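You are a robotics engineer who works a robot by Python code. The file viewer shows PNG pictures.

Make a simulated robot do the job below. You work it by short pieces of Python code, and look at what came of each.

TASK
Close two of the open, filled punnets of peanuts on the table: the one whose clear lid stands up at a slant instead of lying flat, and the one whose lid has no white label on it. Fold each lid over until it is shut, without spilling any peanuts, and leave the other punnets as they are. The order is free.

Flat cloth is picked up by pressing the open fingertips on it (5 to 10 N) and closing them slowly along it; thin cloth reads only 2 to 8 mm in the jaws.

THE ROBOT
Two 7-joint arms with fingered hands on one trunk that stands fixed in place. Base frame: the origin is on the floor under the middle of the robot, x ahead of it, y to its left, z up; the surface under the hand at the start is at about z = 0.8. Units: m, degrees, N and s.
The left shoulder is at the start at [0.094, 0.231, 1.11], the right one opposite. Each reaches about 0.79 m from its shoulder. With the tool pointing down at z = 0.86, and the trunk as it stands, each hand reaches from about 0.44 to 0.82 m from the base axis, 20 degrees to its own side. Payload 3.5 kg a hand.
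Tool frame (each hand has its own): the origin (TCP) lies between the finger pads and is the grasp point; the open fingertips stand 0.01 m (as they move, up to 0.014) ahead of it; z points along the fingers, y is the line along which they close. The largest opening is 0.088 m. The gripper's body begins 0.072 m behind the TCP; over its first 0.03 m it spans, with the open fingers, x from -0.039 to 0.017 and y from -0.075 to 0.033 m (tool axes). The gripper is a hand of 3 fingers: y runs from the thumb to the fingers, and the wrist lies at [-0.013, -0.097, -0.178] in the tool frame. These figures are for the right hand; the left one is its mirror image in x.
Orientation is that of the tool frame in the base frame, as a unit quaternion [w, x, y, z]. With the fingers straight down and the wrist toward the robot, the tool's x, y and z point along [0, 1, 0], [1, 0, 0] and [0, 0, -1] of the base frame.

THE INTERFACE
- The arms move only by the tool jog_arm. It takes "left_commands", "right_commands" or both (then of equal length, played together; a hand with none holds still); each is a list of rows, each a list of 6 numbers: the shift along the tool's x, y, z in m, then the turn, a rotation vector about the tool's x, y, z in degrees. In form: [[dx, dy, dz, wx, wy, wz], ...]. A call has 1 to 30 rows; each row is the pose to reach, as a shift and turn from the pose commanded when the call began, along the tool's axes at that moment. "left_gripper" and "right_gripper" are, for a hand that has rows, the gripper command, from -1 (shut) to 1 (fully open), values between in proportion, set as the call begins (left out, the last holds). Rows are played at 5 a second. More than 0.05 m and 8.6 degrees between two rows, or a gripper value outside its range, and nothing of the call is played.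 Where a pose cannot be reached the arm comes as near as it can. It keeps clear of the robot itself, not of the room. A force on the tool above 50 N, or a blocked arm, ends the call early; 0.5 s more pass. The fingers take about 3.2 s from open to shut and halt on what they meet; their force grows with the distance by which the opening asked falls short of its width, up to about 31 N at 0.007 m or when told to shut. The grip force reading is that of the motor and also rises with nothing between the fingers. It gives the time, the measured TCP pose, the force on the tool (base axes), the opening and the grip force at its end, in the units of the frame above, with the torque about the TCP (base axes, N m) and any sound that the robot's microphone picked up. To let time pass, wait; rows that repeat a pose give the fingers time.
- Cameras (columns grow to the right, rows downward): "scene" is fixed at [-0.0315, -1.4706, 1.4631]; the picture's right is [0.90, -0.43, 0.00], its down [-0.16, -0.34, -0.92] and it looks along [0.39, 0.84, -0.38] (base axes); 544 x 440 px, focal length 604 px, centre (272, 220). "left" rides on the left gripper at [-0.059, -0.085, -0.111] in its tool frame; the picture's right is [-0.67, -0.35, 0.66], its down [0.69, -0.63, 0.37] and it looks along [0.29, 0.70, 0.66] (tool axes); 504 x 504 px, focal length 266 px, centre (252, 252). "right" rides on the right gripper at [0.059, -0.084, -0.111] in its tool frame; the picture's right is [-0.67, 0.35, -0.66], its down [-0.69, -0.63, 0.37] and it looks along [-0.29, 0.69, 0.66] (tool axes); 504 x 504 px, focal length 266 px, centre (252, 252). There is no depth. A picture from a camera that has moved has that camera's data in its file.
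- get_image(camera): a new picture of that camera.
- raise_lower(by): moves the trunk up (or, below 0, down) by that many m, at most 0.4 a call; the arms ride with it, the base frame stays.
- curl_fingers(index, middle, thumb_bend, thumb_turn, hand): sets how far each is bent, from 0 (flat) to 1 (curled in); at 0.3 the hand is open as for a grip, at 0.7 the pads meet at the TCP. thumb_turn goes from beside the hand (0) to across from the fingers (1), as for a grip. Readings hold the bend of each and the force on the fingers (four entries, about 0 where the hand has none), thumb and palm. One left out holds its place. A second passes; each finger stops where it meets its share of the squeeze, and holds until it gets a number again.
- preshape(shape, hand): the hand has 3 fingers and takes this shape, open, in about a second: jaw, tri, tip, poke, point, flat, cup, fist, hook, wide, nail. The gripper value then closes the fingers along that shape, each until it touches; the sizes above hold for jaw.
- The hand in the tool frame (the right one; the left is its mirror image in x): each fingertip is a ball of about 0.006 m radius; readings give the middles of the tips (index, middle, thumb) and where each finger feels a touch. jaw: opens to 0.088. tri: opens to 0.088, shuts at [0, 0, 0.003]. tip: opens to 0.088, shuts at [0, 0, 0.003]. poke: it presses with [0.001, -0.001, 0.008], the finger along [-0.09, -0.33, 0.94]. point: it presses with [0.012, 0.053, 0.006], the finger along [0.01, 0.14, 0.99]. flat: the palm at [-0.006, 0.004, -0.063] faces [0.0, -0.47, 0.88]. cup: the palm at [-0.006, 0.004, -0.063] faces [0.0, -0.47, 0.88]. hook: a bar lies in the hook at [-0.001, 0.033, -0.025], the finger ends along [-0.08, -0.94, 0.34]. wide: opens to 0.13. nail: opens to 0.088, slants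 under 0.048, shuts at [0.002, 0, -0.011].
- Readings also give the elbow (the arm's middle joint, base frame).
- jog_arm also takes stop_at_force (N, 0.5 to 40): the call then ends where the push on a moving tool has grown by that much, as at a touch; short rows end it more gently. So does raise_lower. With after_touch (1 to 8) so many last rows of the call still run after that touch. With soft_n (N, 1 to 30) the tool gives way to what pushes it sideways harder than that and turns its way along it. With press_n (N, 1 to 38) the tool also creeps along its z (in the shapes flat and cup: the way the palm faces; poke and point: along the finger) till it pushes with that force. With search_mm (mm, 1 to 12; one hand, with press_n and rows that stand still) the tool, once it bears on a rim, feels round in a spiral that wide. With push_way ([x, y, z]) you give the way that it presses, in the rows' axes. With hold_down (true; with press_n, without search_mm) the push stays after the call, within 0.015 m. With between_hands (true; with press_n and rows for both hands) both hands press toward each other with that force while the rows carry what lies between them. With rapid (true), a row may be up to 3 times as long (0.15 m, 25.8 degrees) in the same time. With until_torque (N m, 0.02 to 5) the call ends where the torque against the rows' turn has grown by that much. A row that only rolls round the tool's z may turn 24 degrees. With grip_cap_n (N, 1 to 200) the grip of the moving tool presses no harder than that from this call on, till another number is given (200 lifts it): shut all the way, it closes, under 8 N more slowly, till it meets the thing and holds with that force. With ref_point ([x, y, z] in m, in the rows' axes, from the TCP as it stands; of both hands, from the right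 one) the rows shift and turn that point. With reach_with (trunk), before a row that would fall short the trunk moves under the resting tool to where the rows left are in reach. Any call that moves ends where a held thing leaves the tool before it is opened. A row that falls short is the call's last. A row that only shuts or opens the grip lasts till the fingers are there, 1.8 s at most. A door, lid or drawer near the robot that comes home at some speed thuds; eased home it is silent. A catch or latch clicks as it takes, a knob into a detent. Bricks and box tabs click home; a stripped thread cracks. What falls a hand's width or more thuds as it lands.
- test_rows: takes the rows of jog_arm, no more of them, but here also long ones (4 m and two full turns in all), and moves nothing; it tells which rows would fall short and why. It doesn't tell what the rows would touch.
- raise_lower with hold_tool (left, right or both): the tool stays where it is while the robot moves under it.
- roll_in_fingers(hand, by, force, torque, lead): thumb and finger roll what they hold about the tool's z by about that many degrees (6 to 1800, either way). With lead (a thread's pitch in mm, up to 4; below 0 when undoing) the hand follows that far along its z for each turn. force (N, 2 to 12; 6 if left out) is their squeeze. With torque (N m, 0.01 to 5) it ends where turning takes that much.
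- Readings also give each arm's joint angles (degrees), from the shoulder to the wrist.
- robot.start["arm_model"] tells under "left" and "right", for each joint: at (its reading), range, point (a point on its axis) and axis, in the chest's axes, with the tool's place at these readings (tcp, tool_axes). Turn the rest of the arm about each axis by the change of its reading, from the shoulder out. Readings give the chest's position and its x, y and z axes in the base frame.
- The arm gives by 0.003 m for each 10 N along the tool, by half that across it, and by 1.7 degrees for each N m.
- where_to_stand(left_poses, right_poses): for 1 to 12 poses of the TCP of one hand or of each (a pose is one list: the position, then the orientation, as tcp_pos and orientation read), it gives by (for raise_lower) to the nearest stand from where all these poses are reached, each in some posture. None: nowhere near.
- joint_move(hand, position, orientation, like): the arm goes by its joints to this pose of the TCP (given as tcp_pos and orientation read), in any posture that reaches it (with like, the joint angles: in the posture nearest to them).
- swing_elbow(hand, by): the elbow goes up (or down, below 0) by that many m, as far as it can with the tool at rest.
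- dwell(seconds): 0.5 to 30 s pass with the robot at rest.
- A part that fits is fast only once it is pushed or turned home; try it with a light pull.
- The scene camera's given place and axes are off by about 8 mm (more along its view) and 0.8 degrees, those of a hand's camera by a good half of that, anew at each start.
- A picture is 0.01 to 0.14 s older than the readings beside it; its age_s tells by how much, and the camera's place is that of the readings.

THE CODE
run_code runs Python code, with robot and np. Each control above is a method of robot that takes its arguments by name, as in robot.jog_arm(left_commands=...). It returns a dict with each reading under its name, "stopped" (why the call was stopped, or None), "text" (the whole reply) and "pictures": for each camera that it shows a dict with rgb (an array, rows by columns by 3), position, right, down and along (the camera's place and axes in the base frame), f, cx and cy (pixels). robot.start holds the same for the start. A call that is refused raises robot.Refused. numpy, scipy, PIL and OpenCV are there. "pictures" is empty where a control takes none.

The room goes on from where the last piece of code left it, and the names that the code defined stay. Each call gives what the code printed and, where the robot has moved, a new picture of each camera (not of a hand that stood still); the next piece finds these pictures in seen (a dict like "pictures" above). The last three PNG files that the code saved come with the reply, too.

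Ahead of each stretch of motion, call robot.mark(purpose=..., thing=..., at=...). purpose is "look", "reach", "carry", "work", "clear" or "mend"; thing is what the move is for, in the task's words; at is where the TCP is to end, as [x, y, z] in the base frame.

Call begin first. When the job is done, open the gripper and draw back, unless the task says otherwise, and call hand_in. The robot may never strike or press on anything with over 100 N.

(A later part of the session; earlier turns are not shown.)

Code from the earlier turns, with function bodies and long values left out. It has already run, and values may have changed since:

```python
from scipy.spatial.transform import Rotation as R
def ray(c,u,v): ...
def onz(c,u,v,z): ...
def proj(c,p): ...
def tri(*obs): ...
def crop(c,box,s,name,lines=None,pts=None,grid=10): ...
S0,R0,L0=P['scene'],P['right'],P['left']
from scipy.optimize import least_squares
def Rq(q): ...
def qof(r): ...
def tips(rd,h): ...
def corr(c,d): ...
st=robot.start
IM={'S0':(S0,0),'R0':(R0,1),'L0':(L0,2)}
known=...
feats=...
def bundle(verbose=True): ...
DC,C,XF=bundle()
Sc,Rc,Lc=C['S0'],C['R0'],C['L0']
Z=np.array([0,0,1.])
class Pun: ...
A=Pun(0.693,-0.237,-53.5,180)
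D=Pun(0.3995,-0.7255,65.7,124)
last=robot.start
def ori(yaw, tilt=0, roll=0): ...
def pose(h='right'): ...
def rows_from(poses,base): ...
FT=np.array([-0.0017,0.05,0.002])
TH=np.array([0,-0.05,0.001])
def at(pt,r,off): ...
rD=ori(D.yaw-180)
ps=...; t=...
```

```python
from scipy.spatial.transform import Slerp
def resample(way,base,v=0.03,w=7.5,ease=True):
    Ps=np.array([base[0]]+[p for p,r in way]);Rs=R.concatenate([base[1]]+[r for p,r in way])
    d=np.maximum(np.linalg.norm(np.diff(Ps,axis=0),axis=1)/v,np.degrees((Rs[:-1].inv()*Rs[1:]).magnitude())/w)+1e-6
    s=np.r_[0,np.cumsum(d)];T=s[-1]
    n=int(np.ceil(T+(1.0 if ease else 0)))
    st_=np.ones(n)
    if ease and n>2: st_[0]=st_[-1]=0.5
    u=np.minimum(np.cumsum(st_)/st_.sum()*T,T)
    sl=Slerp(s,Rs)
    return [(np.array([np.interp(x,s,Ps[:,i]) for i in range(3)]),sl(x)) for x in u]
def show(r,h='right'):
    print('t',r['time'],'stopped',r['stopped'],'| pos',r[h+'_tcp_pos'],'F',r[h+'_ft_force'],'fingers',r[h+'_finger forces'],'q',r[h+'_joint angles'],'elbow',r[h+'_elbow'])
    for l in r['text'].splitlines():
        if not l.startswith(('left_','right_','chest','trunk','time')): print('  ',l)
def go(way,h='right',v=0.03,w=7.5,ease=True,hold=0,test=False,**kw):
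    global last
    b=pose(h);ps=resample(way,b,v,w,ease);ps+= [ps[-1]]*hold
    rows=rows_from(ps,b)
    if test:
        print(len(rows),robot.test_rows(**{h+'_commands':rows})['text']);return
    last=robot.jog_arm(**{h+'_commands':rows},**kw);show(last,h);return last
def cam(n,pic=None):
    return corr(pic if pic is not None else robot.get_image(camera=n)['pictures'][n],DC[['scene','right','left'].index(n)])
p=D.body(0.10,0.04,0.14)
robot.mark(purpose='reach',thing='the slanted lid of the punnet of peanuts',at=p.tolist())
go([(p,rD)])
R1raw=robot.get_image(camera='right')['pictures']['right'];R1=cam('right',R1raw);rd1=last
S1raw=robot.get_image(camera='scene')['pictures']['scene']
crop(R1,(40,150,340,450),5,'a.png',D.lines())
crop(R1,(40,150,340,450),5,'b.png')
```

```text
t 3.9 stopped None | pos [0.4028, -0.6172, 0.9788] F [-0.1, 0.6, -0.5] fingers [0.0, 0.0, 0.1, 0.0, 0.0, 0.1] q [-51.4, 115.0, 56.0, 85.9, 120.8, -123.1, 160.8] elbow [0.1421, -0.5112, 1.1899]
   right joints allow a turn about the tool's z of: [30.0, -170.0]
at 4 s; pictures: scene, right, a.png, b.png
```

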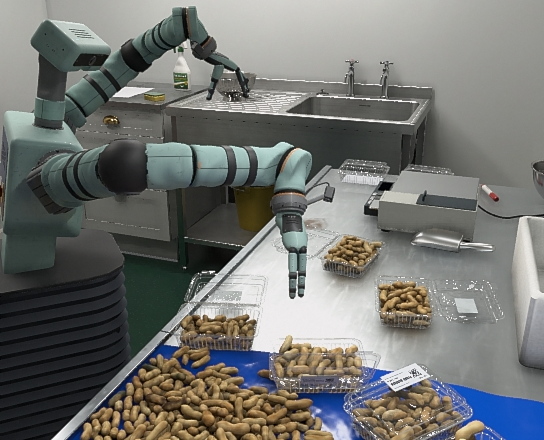

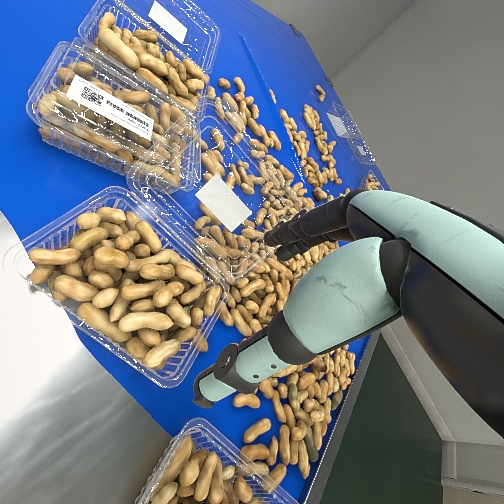

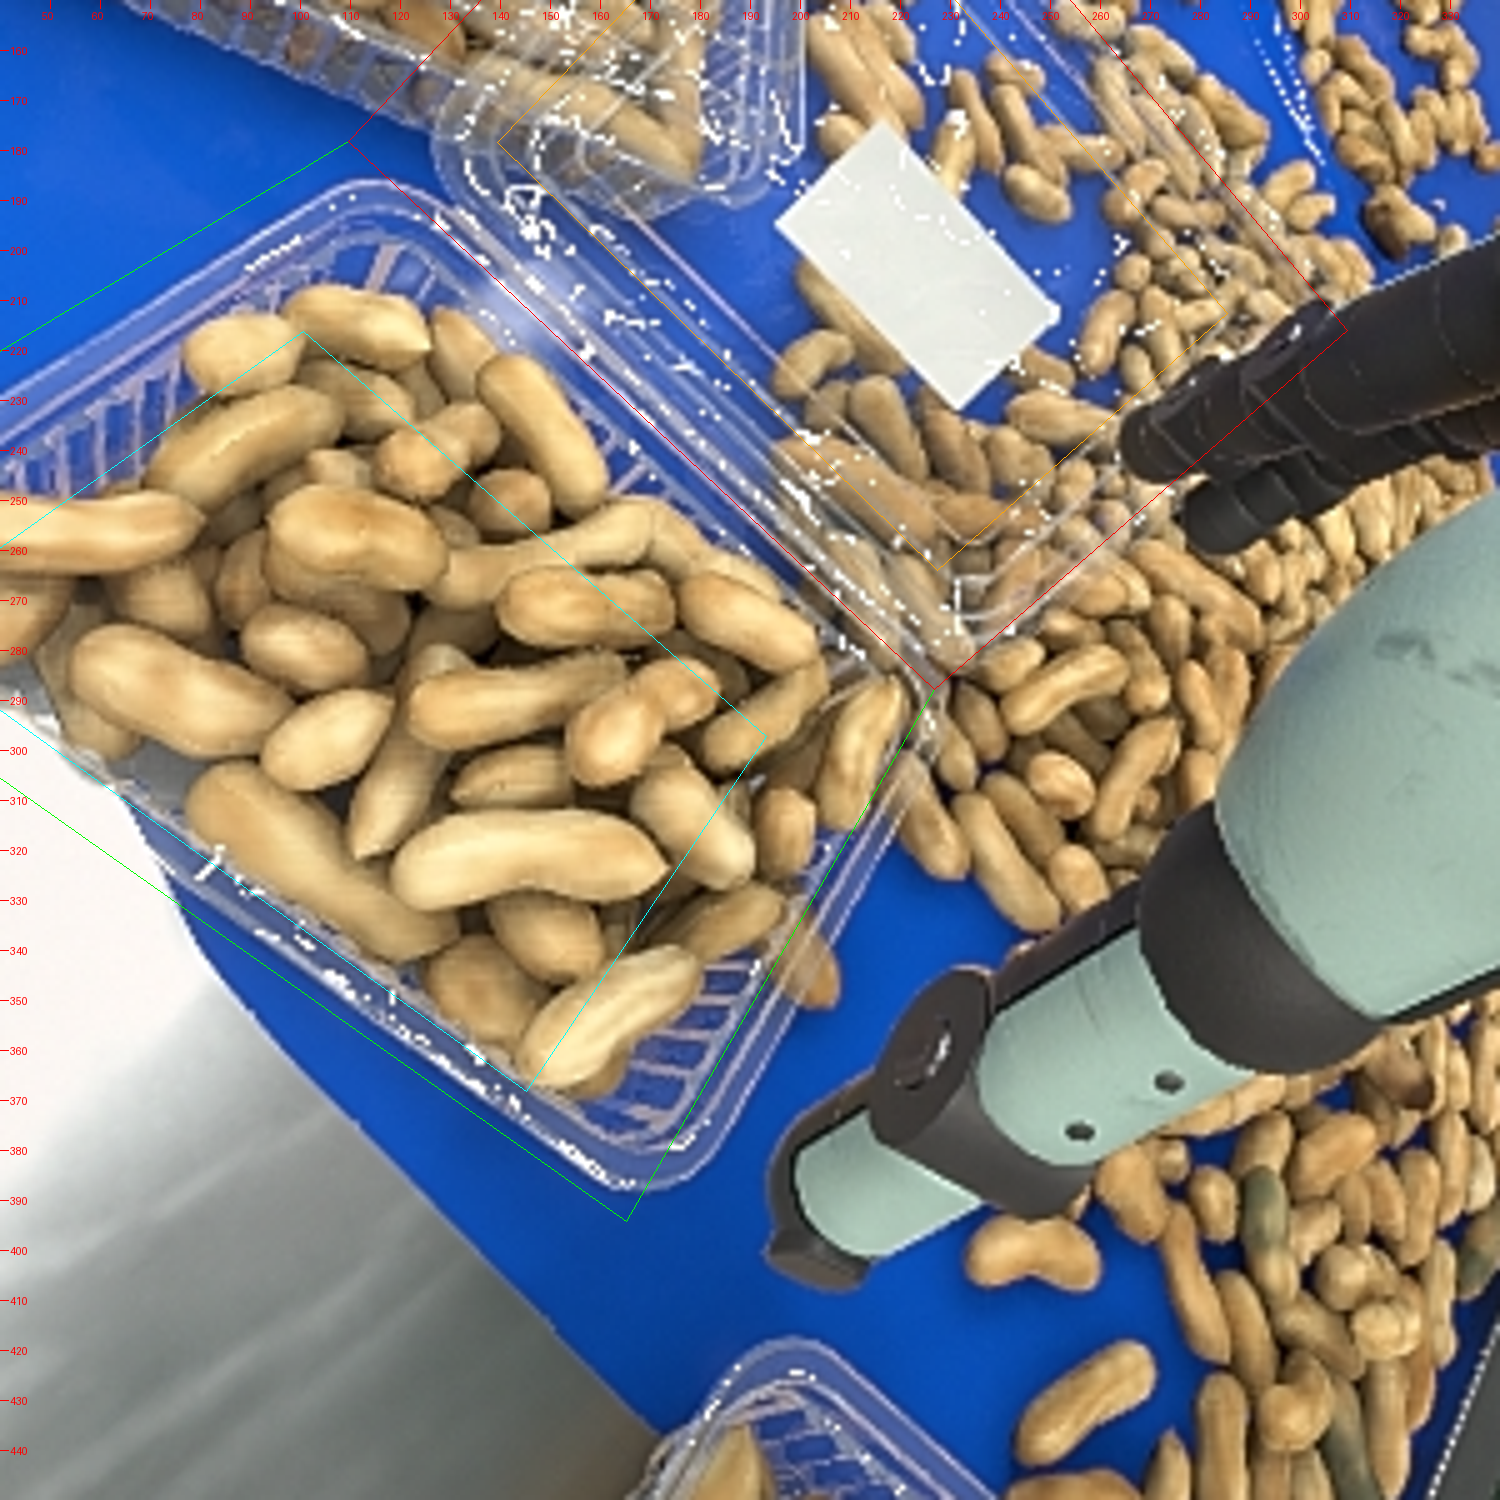

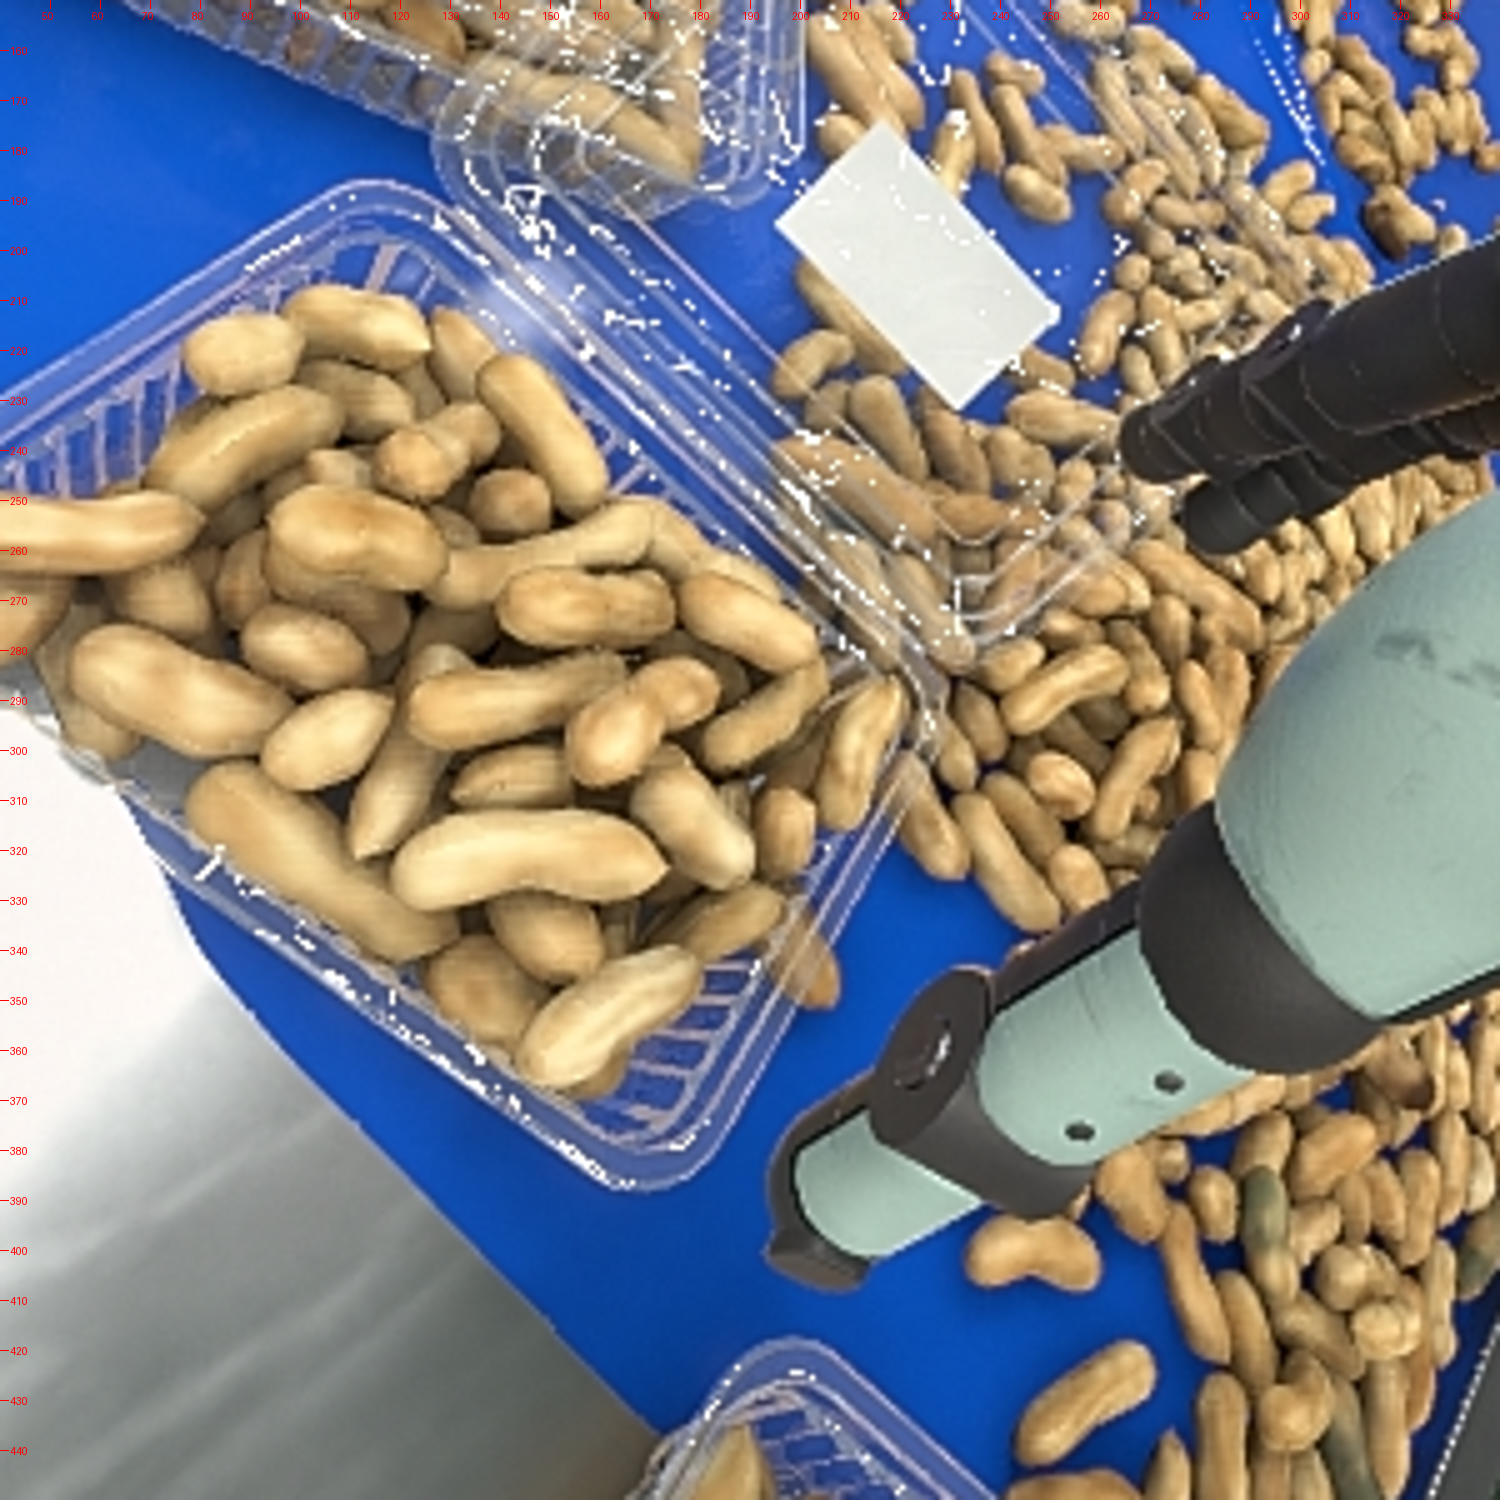

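```python
crop(R1,(300,70,410,210),10,'a.png')
crop(R1,(20,0,300,240),5,'b.png')
crop(cam('scene',S1raw),(270,250,330,310),14,'c.png',pts=[(p,'red') for p in tips(rd1,'right')])
print(proj(R1,tips(rd1,'right')),rd1['right_fingertips'])
```

```text
[[267.1119 236.7642]
 [279.541  251.5856]
 [200.1421 385.9232]] [[0.0055, 0.0495, 0.0014], [-0.0089, 0.0504, 0.0029], [0.0, -0.05, 0.0012]]
at 4 s; pictures: a.png, b.png, c.png
```

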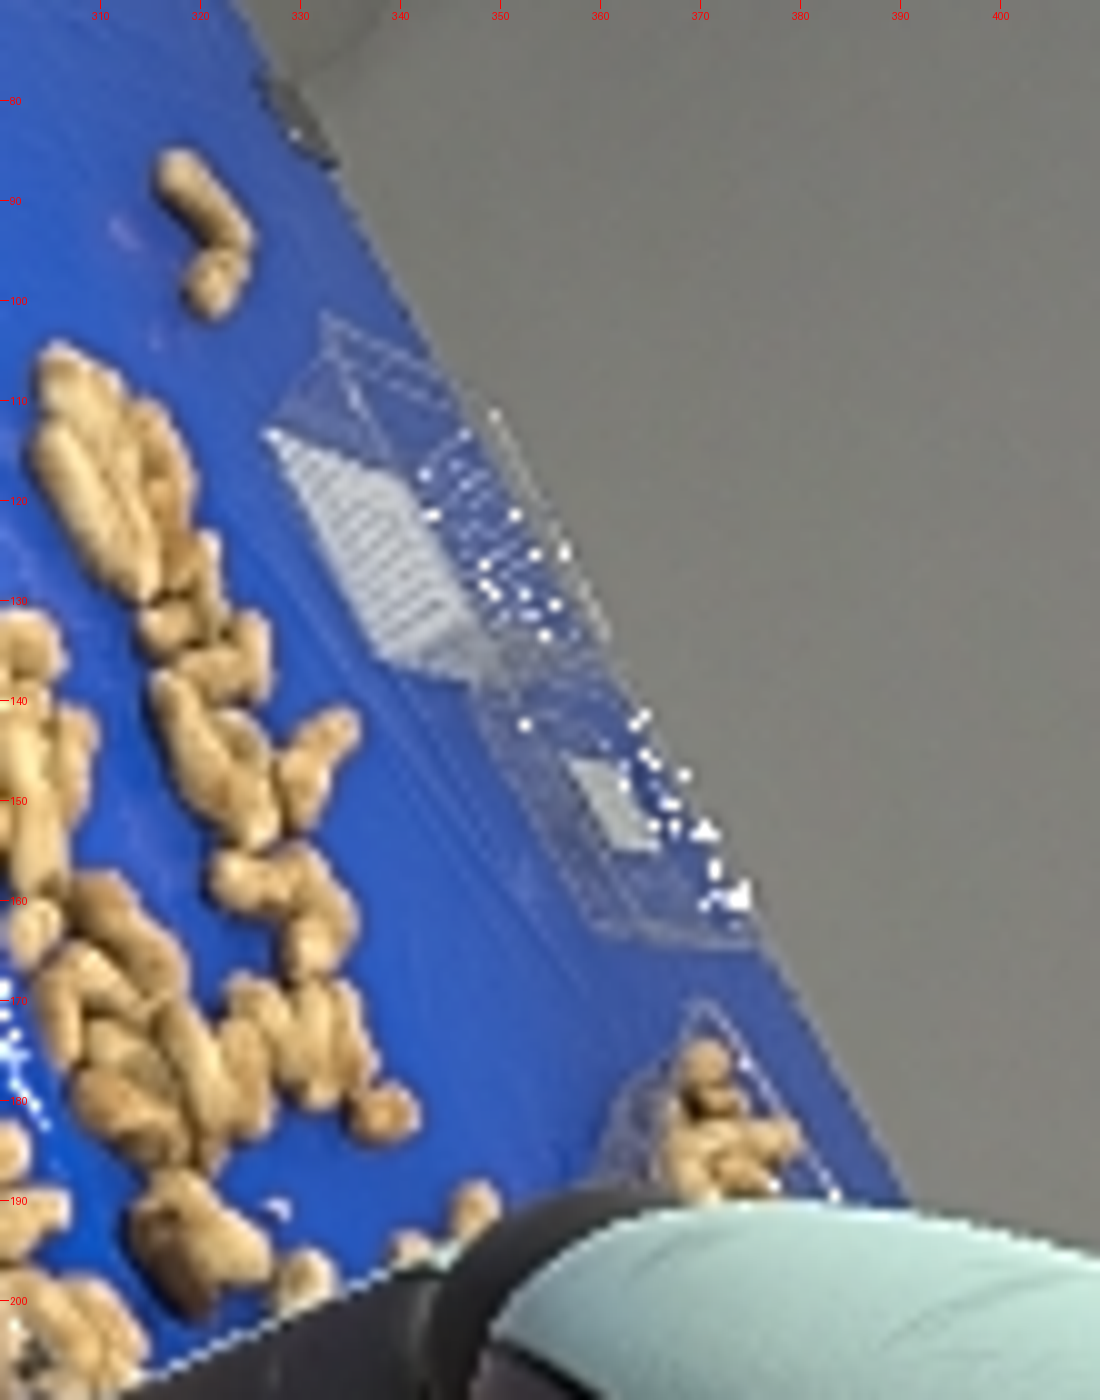

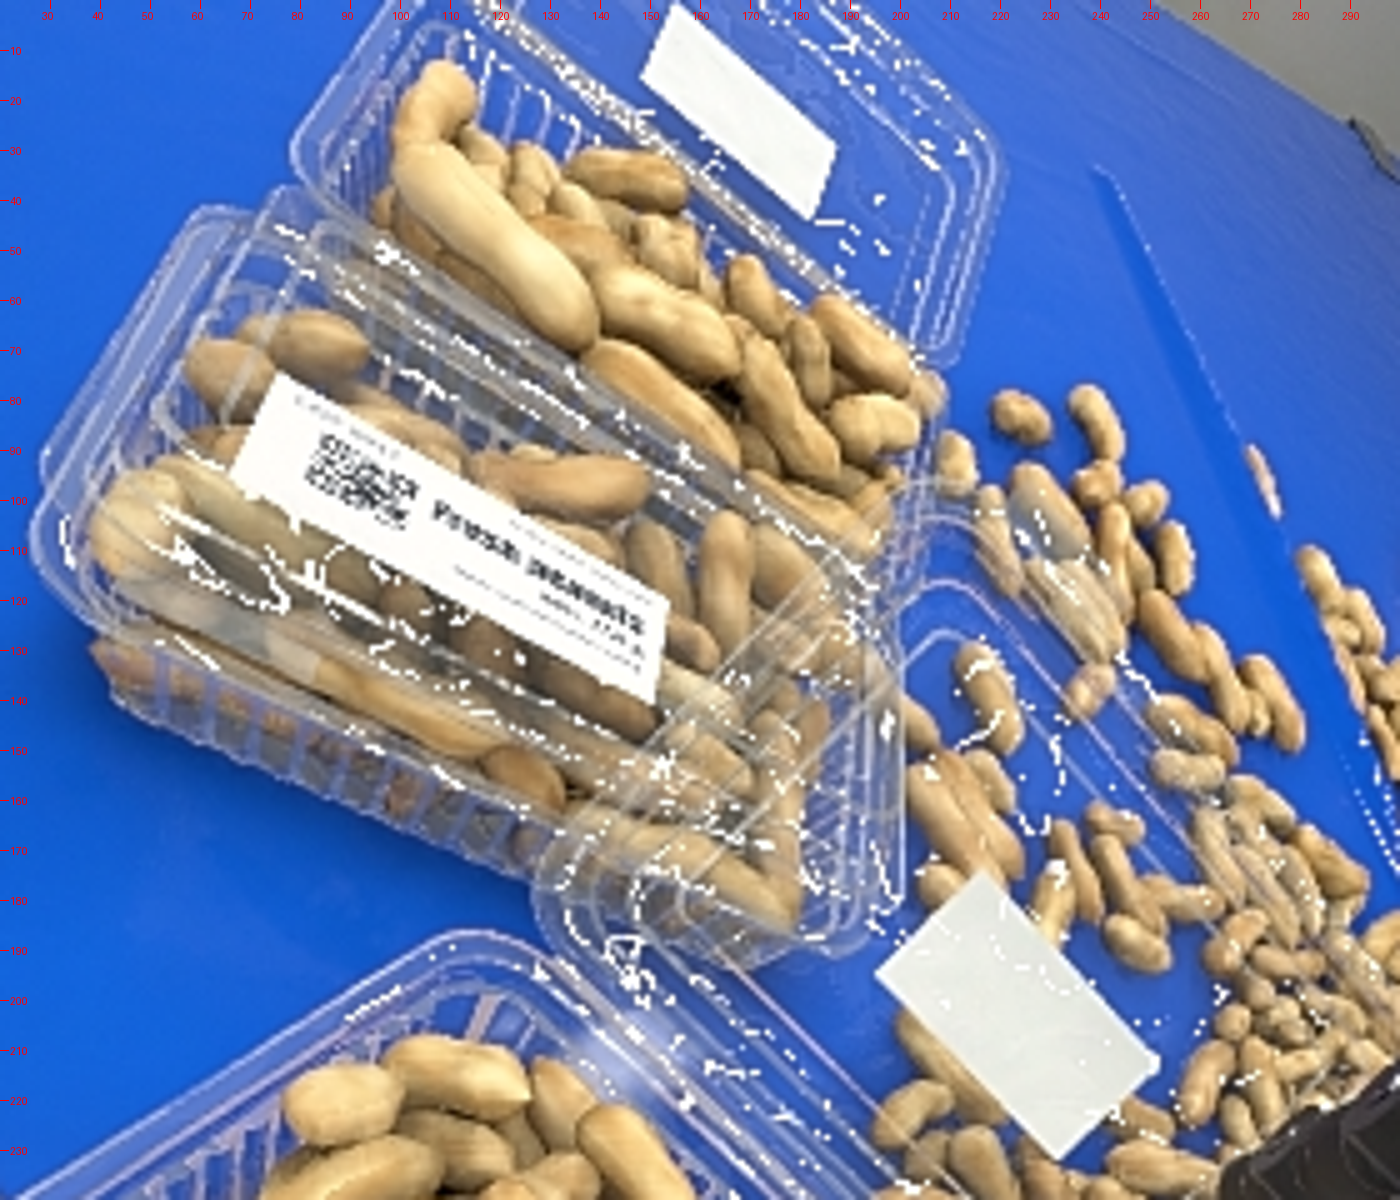

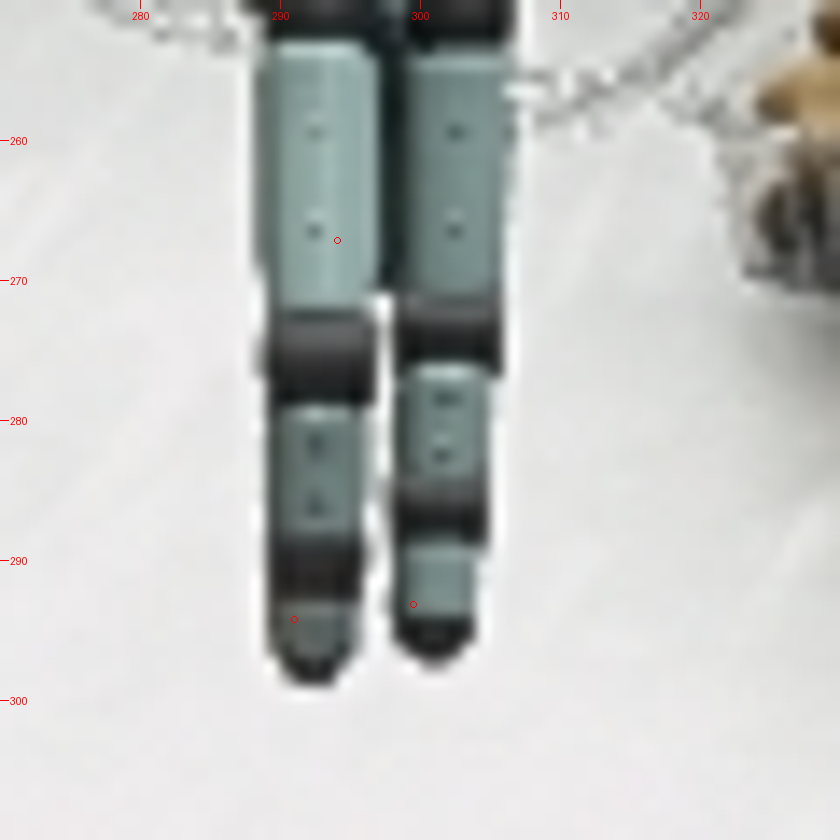

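```python
for rd,c in ((st,R0),(rd1,R1raw)):
    p,r=np.array(rd['right_tcp_pos']),Rq(rd['right_orientation'])
    print(r.inv().apply(c['position']-p),r.inv().apply(c['along']),r.inv().apply(c['right']))
IM['R1']=(R1raw,1)
t1=tips(rd1,'right')
known+=[('S0',t1[0],(301,294.0),1.0),('S0',t1[1],(292.3,295.4),1.0),('R1',t1[0],(271.3,238.8),2.0),('R1',t1[1],(284.3,253.3),2.0)]
known=[(k,p,uv,(max(s,2.0) if k!='S0' else s)) for k,p,uv,s in known]
feats.pop('scoop')
feats['labD1']['R1']=(252,212.4);feats['labD2']['R1']=(216,174)
feats['labD3']={'R0':(304,426),'R1':(195,194.4)}
feats['labD4']={'R0':(286,457.3),'R1':(231.4,231.8)}
feats['labE1']={'S0':(380.3,377.5),'R0':(325,399),'R1':(151,140.6)}
feats['labE2']={'S0':(395.5,392),'R0':(335,404),'R1':(153.6,120.2)}
feats['labF1']={'R0':(387.8,468.5),'R1':(182,43.8)}
feats['labF2']={'R0':(401,476),'R1':(187.2,29)}
feats['labF3']={'R0':(387.5,438),'R1':(148,15.4)}
DC,C,XF=bundle()
Sc,Rc,Lc,R1=C['S0'],C['R0'],C['L0'],C['R1']
```

```text
[ 0.0609 -0.0859 -0.1098] [-0.2871  0.6938  0.6604] [-0.6697  0.3477 -0.6562]
[ 0.0574 -0.0854 -0.1109] [-0.2843  0.695   0.6606] [-0.6694  0.3493 -0.6556]
[[-0.0073 -0.0073  0.0105  0.0127 -0.0061 -0.003 ]
 [-0.002   0.0012  0.0018 -0.0035 -0.005  -0.0078]
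 [-0.0046  0.0025  0.0036 -0.0017  0.004   0.0062]]
S0 [-0.   0.7]
S0 [-0.1  0.1]
S0 [0.3 0.7]
S0 [-0.2  0.2]
R0 [1.7 0.5]
R0 [0.7 0.5]
R0 [ 5.  -1.2]
L0 [0.7 0.2]
L0 [-0.2  0.3]
L0 [-1.7 -0.2]
S0 [ 0.2 -0.1]
S0 [ 0.3 -0.4]
R1 [-2.8 -1.3]
R1 [-3.5 -1.2]
sc_top [ 0.9039 -0.1435  0.8954] {'S0': [0.4, -0.1], 'R0': [-0.2, -0.2], 'L0': [0.2, -0.0]}
sc_back [ 1.0854 -0.3268  0.8974] {'S0': [0.1, 0.1], 'R0': [-0.2, -0.3], 'L0': [0.1, -0.1]}
sc_bot [ 0.9023 -0.1436  0.8141] {'S0': [-0.3, -0.3], 'R0': [0.1, 0.8], 'L0': [-0.3, 0.0]}
dark1 [ 0.9765 -0.2118  0.8978] {'S0': [-0.1, 0.1], 'R0': [-0.0, 0.1], 'L0': [-0.1, -0.1]}
handle [ 1.0006 -0.2119  0.9024] {'S0': [0.1, 0.0], 'R0': [-0.3, -0.1], 'L0': [0.1, -0.2]}
dark2 [ 1.0317 -0.1569  0.901 ] {'S0': [0.1, -0.2], 'R0': [-0.0, 0.1], 'L0': [0.1, 0.1]}
plate [ 1.3187 -0.0846  0.8877] {'S0': [-0.0, 0.1], 'R0': [0.1, -0.1], 'L0': [0.0, 0.1]}
pen [1.4415 0.0208 0.8151] {'S0': [0.0, -0.1], 'L0': [0.1, 0.1]}
btn [ 0.9665 -0.0386  0.8467] {'R0': [0.2, -0.1], 'L0': [0.1, 0.2]}
panel [ 0.9285 -0.0358  0.8125] {'S0': [-0.2, 0.1], 'R0': [0.1, 0.0], 'L0': [-0.1, -0.1]}
nutA [ 0.7985 -0.3029  0.8459] {'S0': [0.0, -0.1], 'R0': [0.0, 0.1], 'L0': [-0.0, 0.0]}
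labD1 [ 0.3368 -0.7643  0.8945] {'S0': [-0.1, -0.0], 'R0': [0.4, 0.1], 'R1': [-0.3, 0.2]}
labD2 [ 0.3914 -0.788   0.8948] {'S0': [0.1, -0.2], 'R0': [-0.2, 0.3], 'R1': [-0.1, -0.1]}
nut [ 0.3252 -0.6203  0.8085] {'S0': [-0.2, 0.1], 'R0': [0.1, -0.1]}
labD3 [ 0.3991 -0.7708  0.8675] {'R0': [0.1, 0.0], 'R1': [-0.1, 0.1]}
labD4 [ 0.3449 -0.7459  0.8681] {'R0': [-0.1, -0.0], 'R1': [0.0, -0.1]}
labE1 [ 0.4615 -0.7994  0.8761] {'S0': [-0.0, 0.3], 'R0': [0.2, -1.8], 'R1': [0.2, 0.1]}
labE2 [ 0.4662 -0.8346  0.8721] {'S0': [0.0, -0.2], 'R0': [-0.1, 0.8], 'R1': [-0.2, -0.0]}
labF1 [ 0.4637 -1.1043  0.8311] {'R0': [0.2, -0.0], 'R1': [-0.1, 0.1]}
labF2 [ 0.4656 -1.1432  0.8399] {'R0': [-0.3, 0.0], 'R1': [0.1, -0.2]}
labF3 [ 0.5237 -1.0997  0.8316] {'R0': [-0.1, 0.0], 'R1': [0.0, -0.1]}
at 4 s; pictures: none, as the robot has not moved
```

```python
def linedist(c,p,q,uv):
    a,b=proj(c,p),proj(c,q);d=(b-a)/np.linalg.norm(b-a);w=np.array(uv)-a
    return d[0]*w[1]-d[1]*w[0]
def edge(Pn,name):
    L,W=Pn.L/2,Pn.W
    return {'front':(Pn.body(W,-L),Pn.body(W,L)),'hinge':(Pn.body(0,-L),Pn.body(0,L)),'a+':(Pn.body(0,L),Pn.body(W,L)),'a-':(Pn.body(0,-L),Pn.body(W,-L)),
            'lfront':(Pn.lid(W,-L),Pn.lid(W,L)),'la+':(Pn.lid(0,L),Pn.lid(W,L)),'la-':(Pn.lid(0,-L),Pn.lid(W,-L))}[name]
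obsD=[(R1,'a-',(40,228)),(R1,'a-',(100,190)),(R1,'a+',(186,380)),(R1,'a+',(216,322)),(R1,'front',(76,328)),(R1,'front',(150,382)),(R1,'hinge',(150,211)),(R1,'hinge',(190,249)),
      (R1,'la-',(140,151)),(R1,'la-',(185,111)),(R1,'lfront',(243,131)),(R1,'la+',(252,266)),
      (Sc,'front',(300,338.4)),(Sc,'front',(350,338)),(Sc,'lfront',(300,353)),(Sc,'lfront',(345,353)),(Sc,'la-',(379,362)),(Sc,'a-',(363.5,350)),(Sc,'la+',(269.3,365)),
      (Rc,'front',(250,332)),(Rc,'lfront',(349,478)),(Rc,'la-',(335,402))]
def fit(obs,x0,free,fixed={}):
    def mk(x): 
        k=dict(x0);k.update(dict(zip(free,x)));return Pun(**k)
    def res(x):
        Pn=mk(x);return [linedist(c,*edge(Pn,n),uv) for c,n,uv in obs]
    s=least_squares(res,[x0[k] for k in free],loss='soft_l1',x_scale='jac');print(dict(zip(free,s.x.round(4).tolist())),np.round(s.fun,1));return mk(s.x)
D=fit(obsD,dict(hx=.395,hy=-.722,yaw=66,ang=126,H=.84,L=.17,W=.126,h=.018),['hx','hy','yaw','ang','H','L','W'])
for n in ('labD1','labD2','labD3','labD4'):
    e,nn=D.lidax();q=XF[n]-D.o;print(n,round(q@e,4),round(q@D.a,4),round(q@nn,4))
crop(R1,(0,80,330,410),4,'a.png',D.lines())
```

```text
{'hx': 0.3949, 'hy': -0.7236, 'yaw': 65.752, 'ang': 126.1035, 'H': 0.8417, 'L': 0.1735, 'W': 0.1292} [ 0.2  0.4 -2.1 -0.4 -0.4  1.1 -0.5 -0.1 -3.2  1.5  0.7 -5.4 -0.7 -0.5
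  0.4  0.2 -0.7 -0.1  1.   0.3 -0.1  2.3]
labD1 0.0786 0.0363 0.0182
labD2 0.0783 -0.0233 0.0174
labD3 0.0452 -0.0232 0.0182
labD4 0.0454 0.0364 0.0175
at 4 s; pictures: a.png
```

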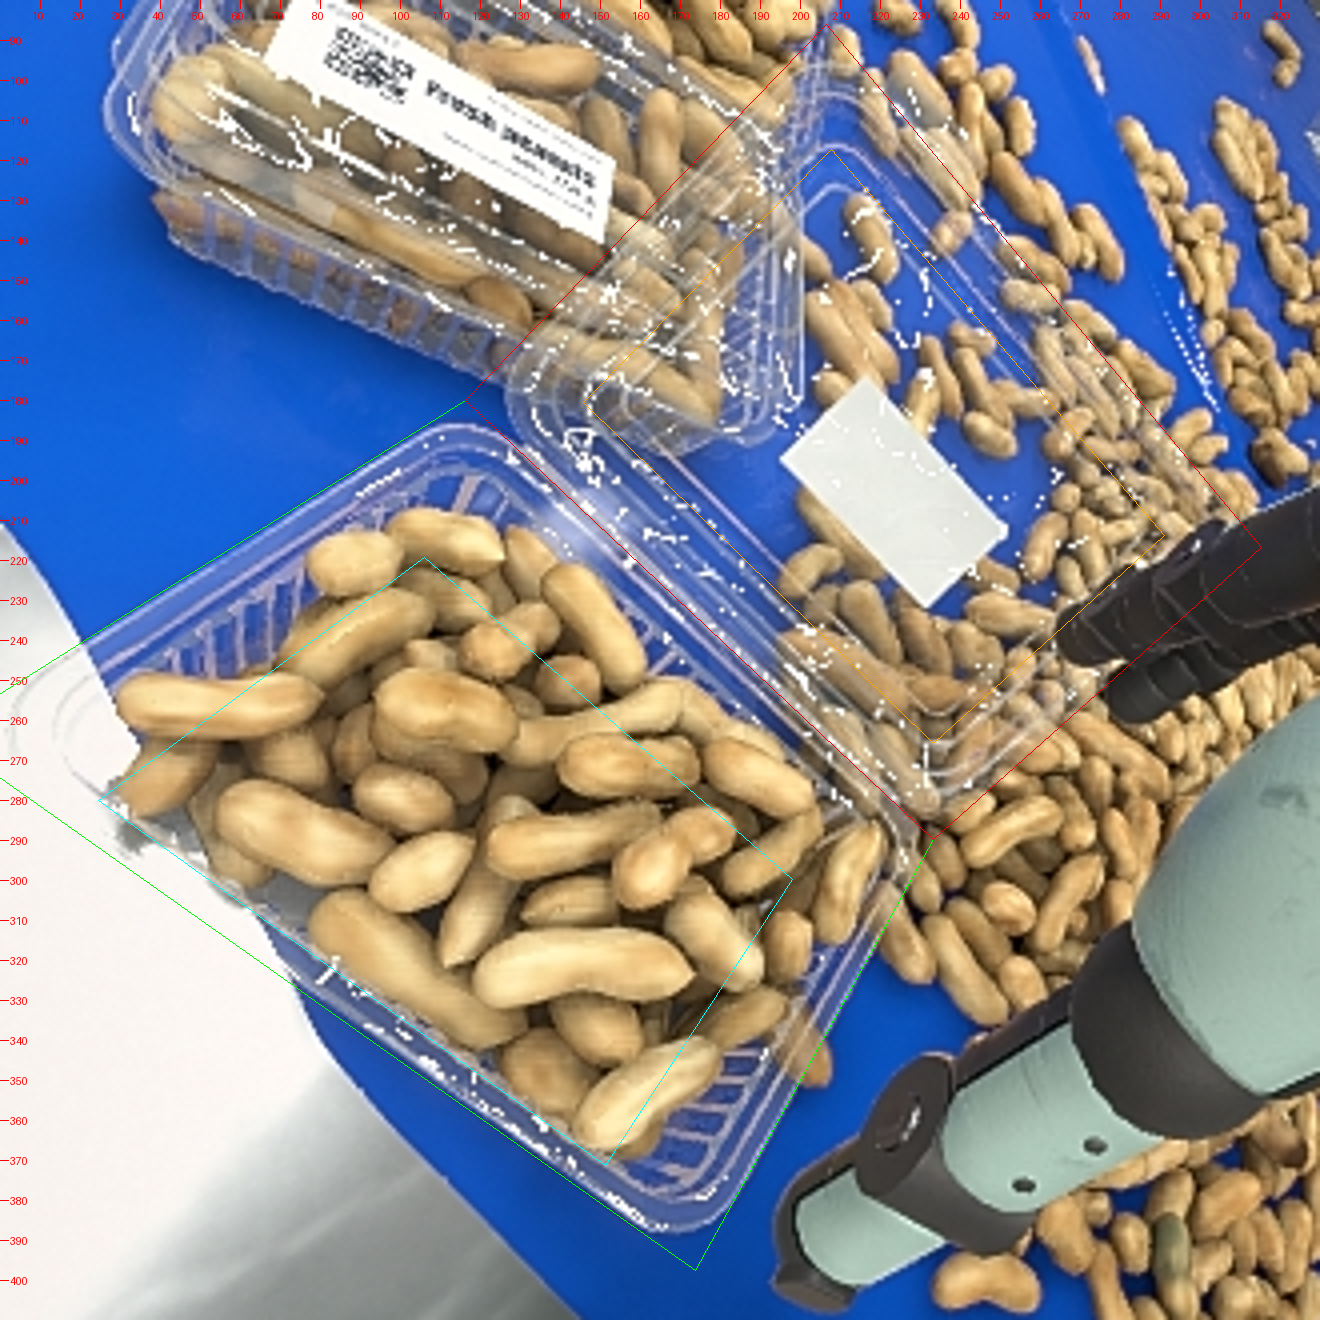

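```python
from scipy.interpolate import CubicSpline
def smooth(pts,n=8):
    pts=np.array(pts);s=np.r_[0,np.cumsum(np.linalg.norm(np.diff(pts,axis=0),axis=1)**0.5)]
    return CubicSpline(s,pts,bc_type='natural')(np.linspace(0,s[-1],n*(len(pts)-1)+1))[1:]
p0,r0=pose();ft0=p0+r0.apply(FT)
pts=smooth([ft0,D.body(-0.045,0.012,0.137),D.body(-0.093,0.003,0.120),D.body(-0.100,0.003,0.074)])
print(D.loc(pts)[::2])
way=[at(p,rD,FT) for p in pts]
go(way,v=0.02,test=True)
robot.mark(purpose='reach',thing='the slanted lid of the punnet of peanuts',at=way[-1][0].tolist())
go(way,v=0.02)
def look(Pn,sbox,s=8):
    global cr,cs
    cr=cam('right');cs=cam('scene')
    crop(cr,(0,0,504,504),3,'a.png',Pn.lines(),grid=20);crop(cr,(0,0,504,504),3,'b.png',grid=20);crop(cs,sbox,s,'c.png')
look(D,(240,270,410,420))
```

```text
[[ 0.0402  0.0354  0.1359]
 [ 0.0203  0.0295  0.137 ]
 [ 0.0008  0.0239  0.1378]
 [-0.0183  0.0187  0.138 ]
 [-0.0365  0.014   0.1375]
 [-0.0538  0.01    0.1361]
 [-0.0695  0.0069  0.1333]
 [-0.0827  0.0046  0.1284]
 [-0.0924  0.0031  0.1208]
 [-0.0979  0.0024  0.1099]
 [-0.1001  0.0024  0.0966]
 [-0.1002  0.0028  0.0817]]
11 every row is in reach
right fingertips at the last pose, as now bent (base frame): [[0.358, -0.814, 0.915], [0.344, -0.809, 0.914], [0.394, -0.722, 0.917]]
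t 7.2 stopped None | pos [0.3763, -0.7662, 0.9178] F [0.2, -0.8, 0.8] fingers [0.0, 0.0, 0.0, 0.0, 0.0, 0.0] q [-58.1, 127.1, 22.0, 52.7, 126.9, -76.2, 115.8] elbow [0.1888, -0.4948, 1.184]
   right joints allow a turn about the tool's z of: [10.0, -120.0]
at 7 s; pictures: scene, right, a.png, b.png, c.png
```

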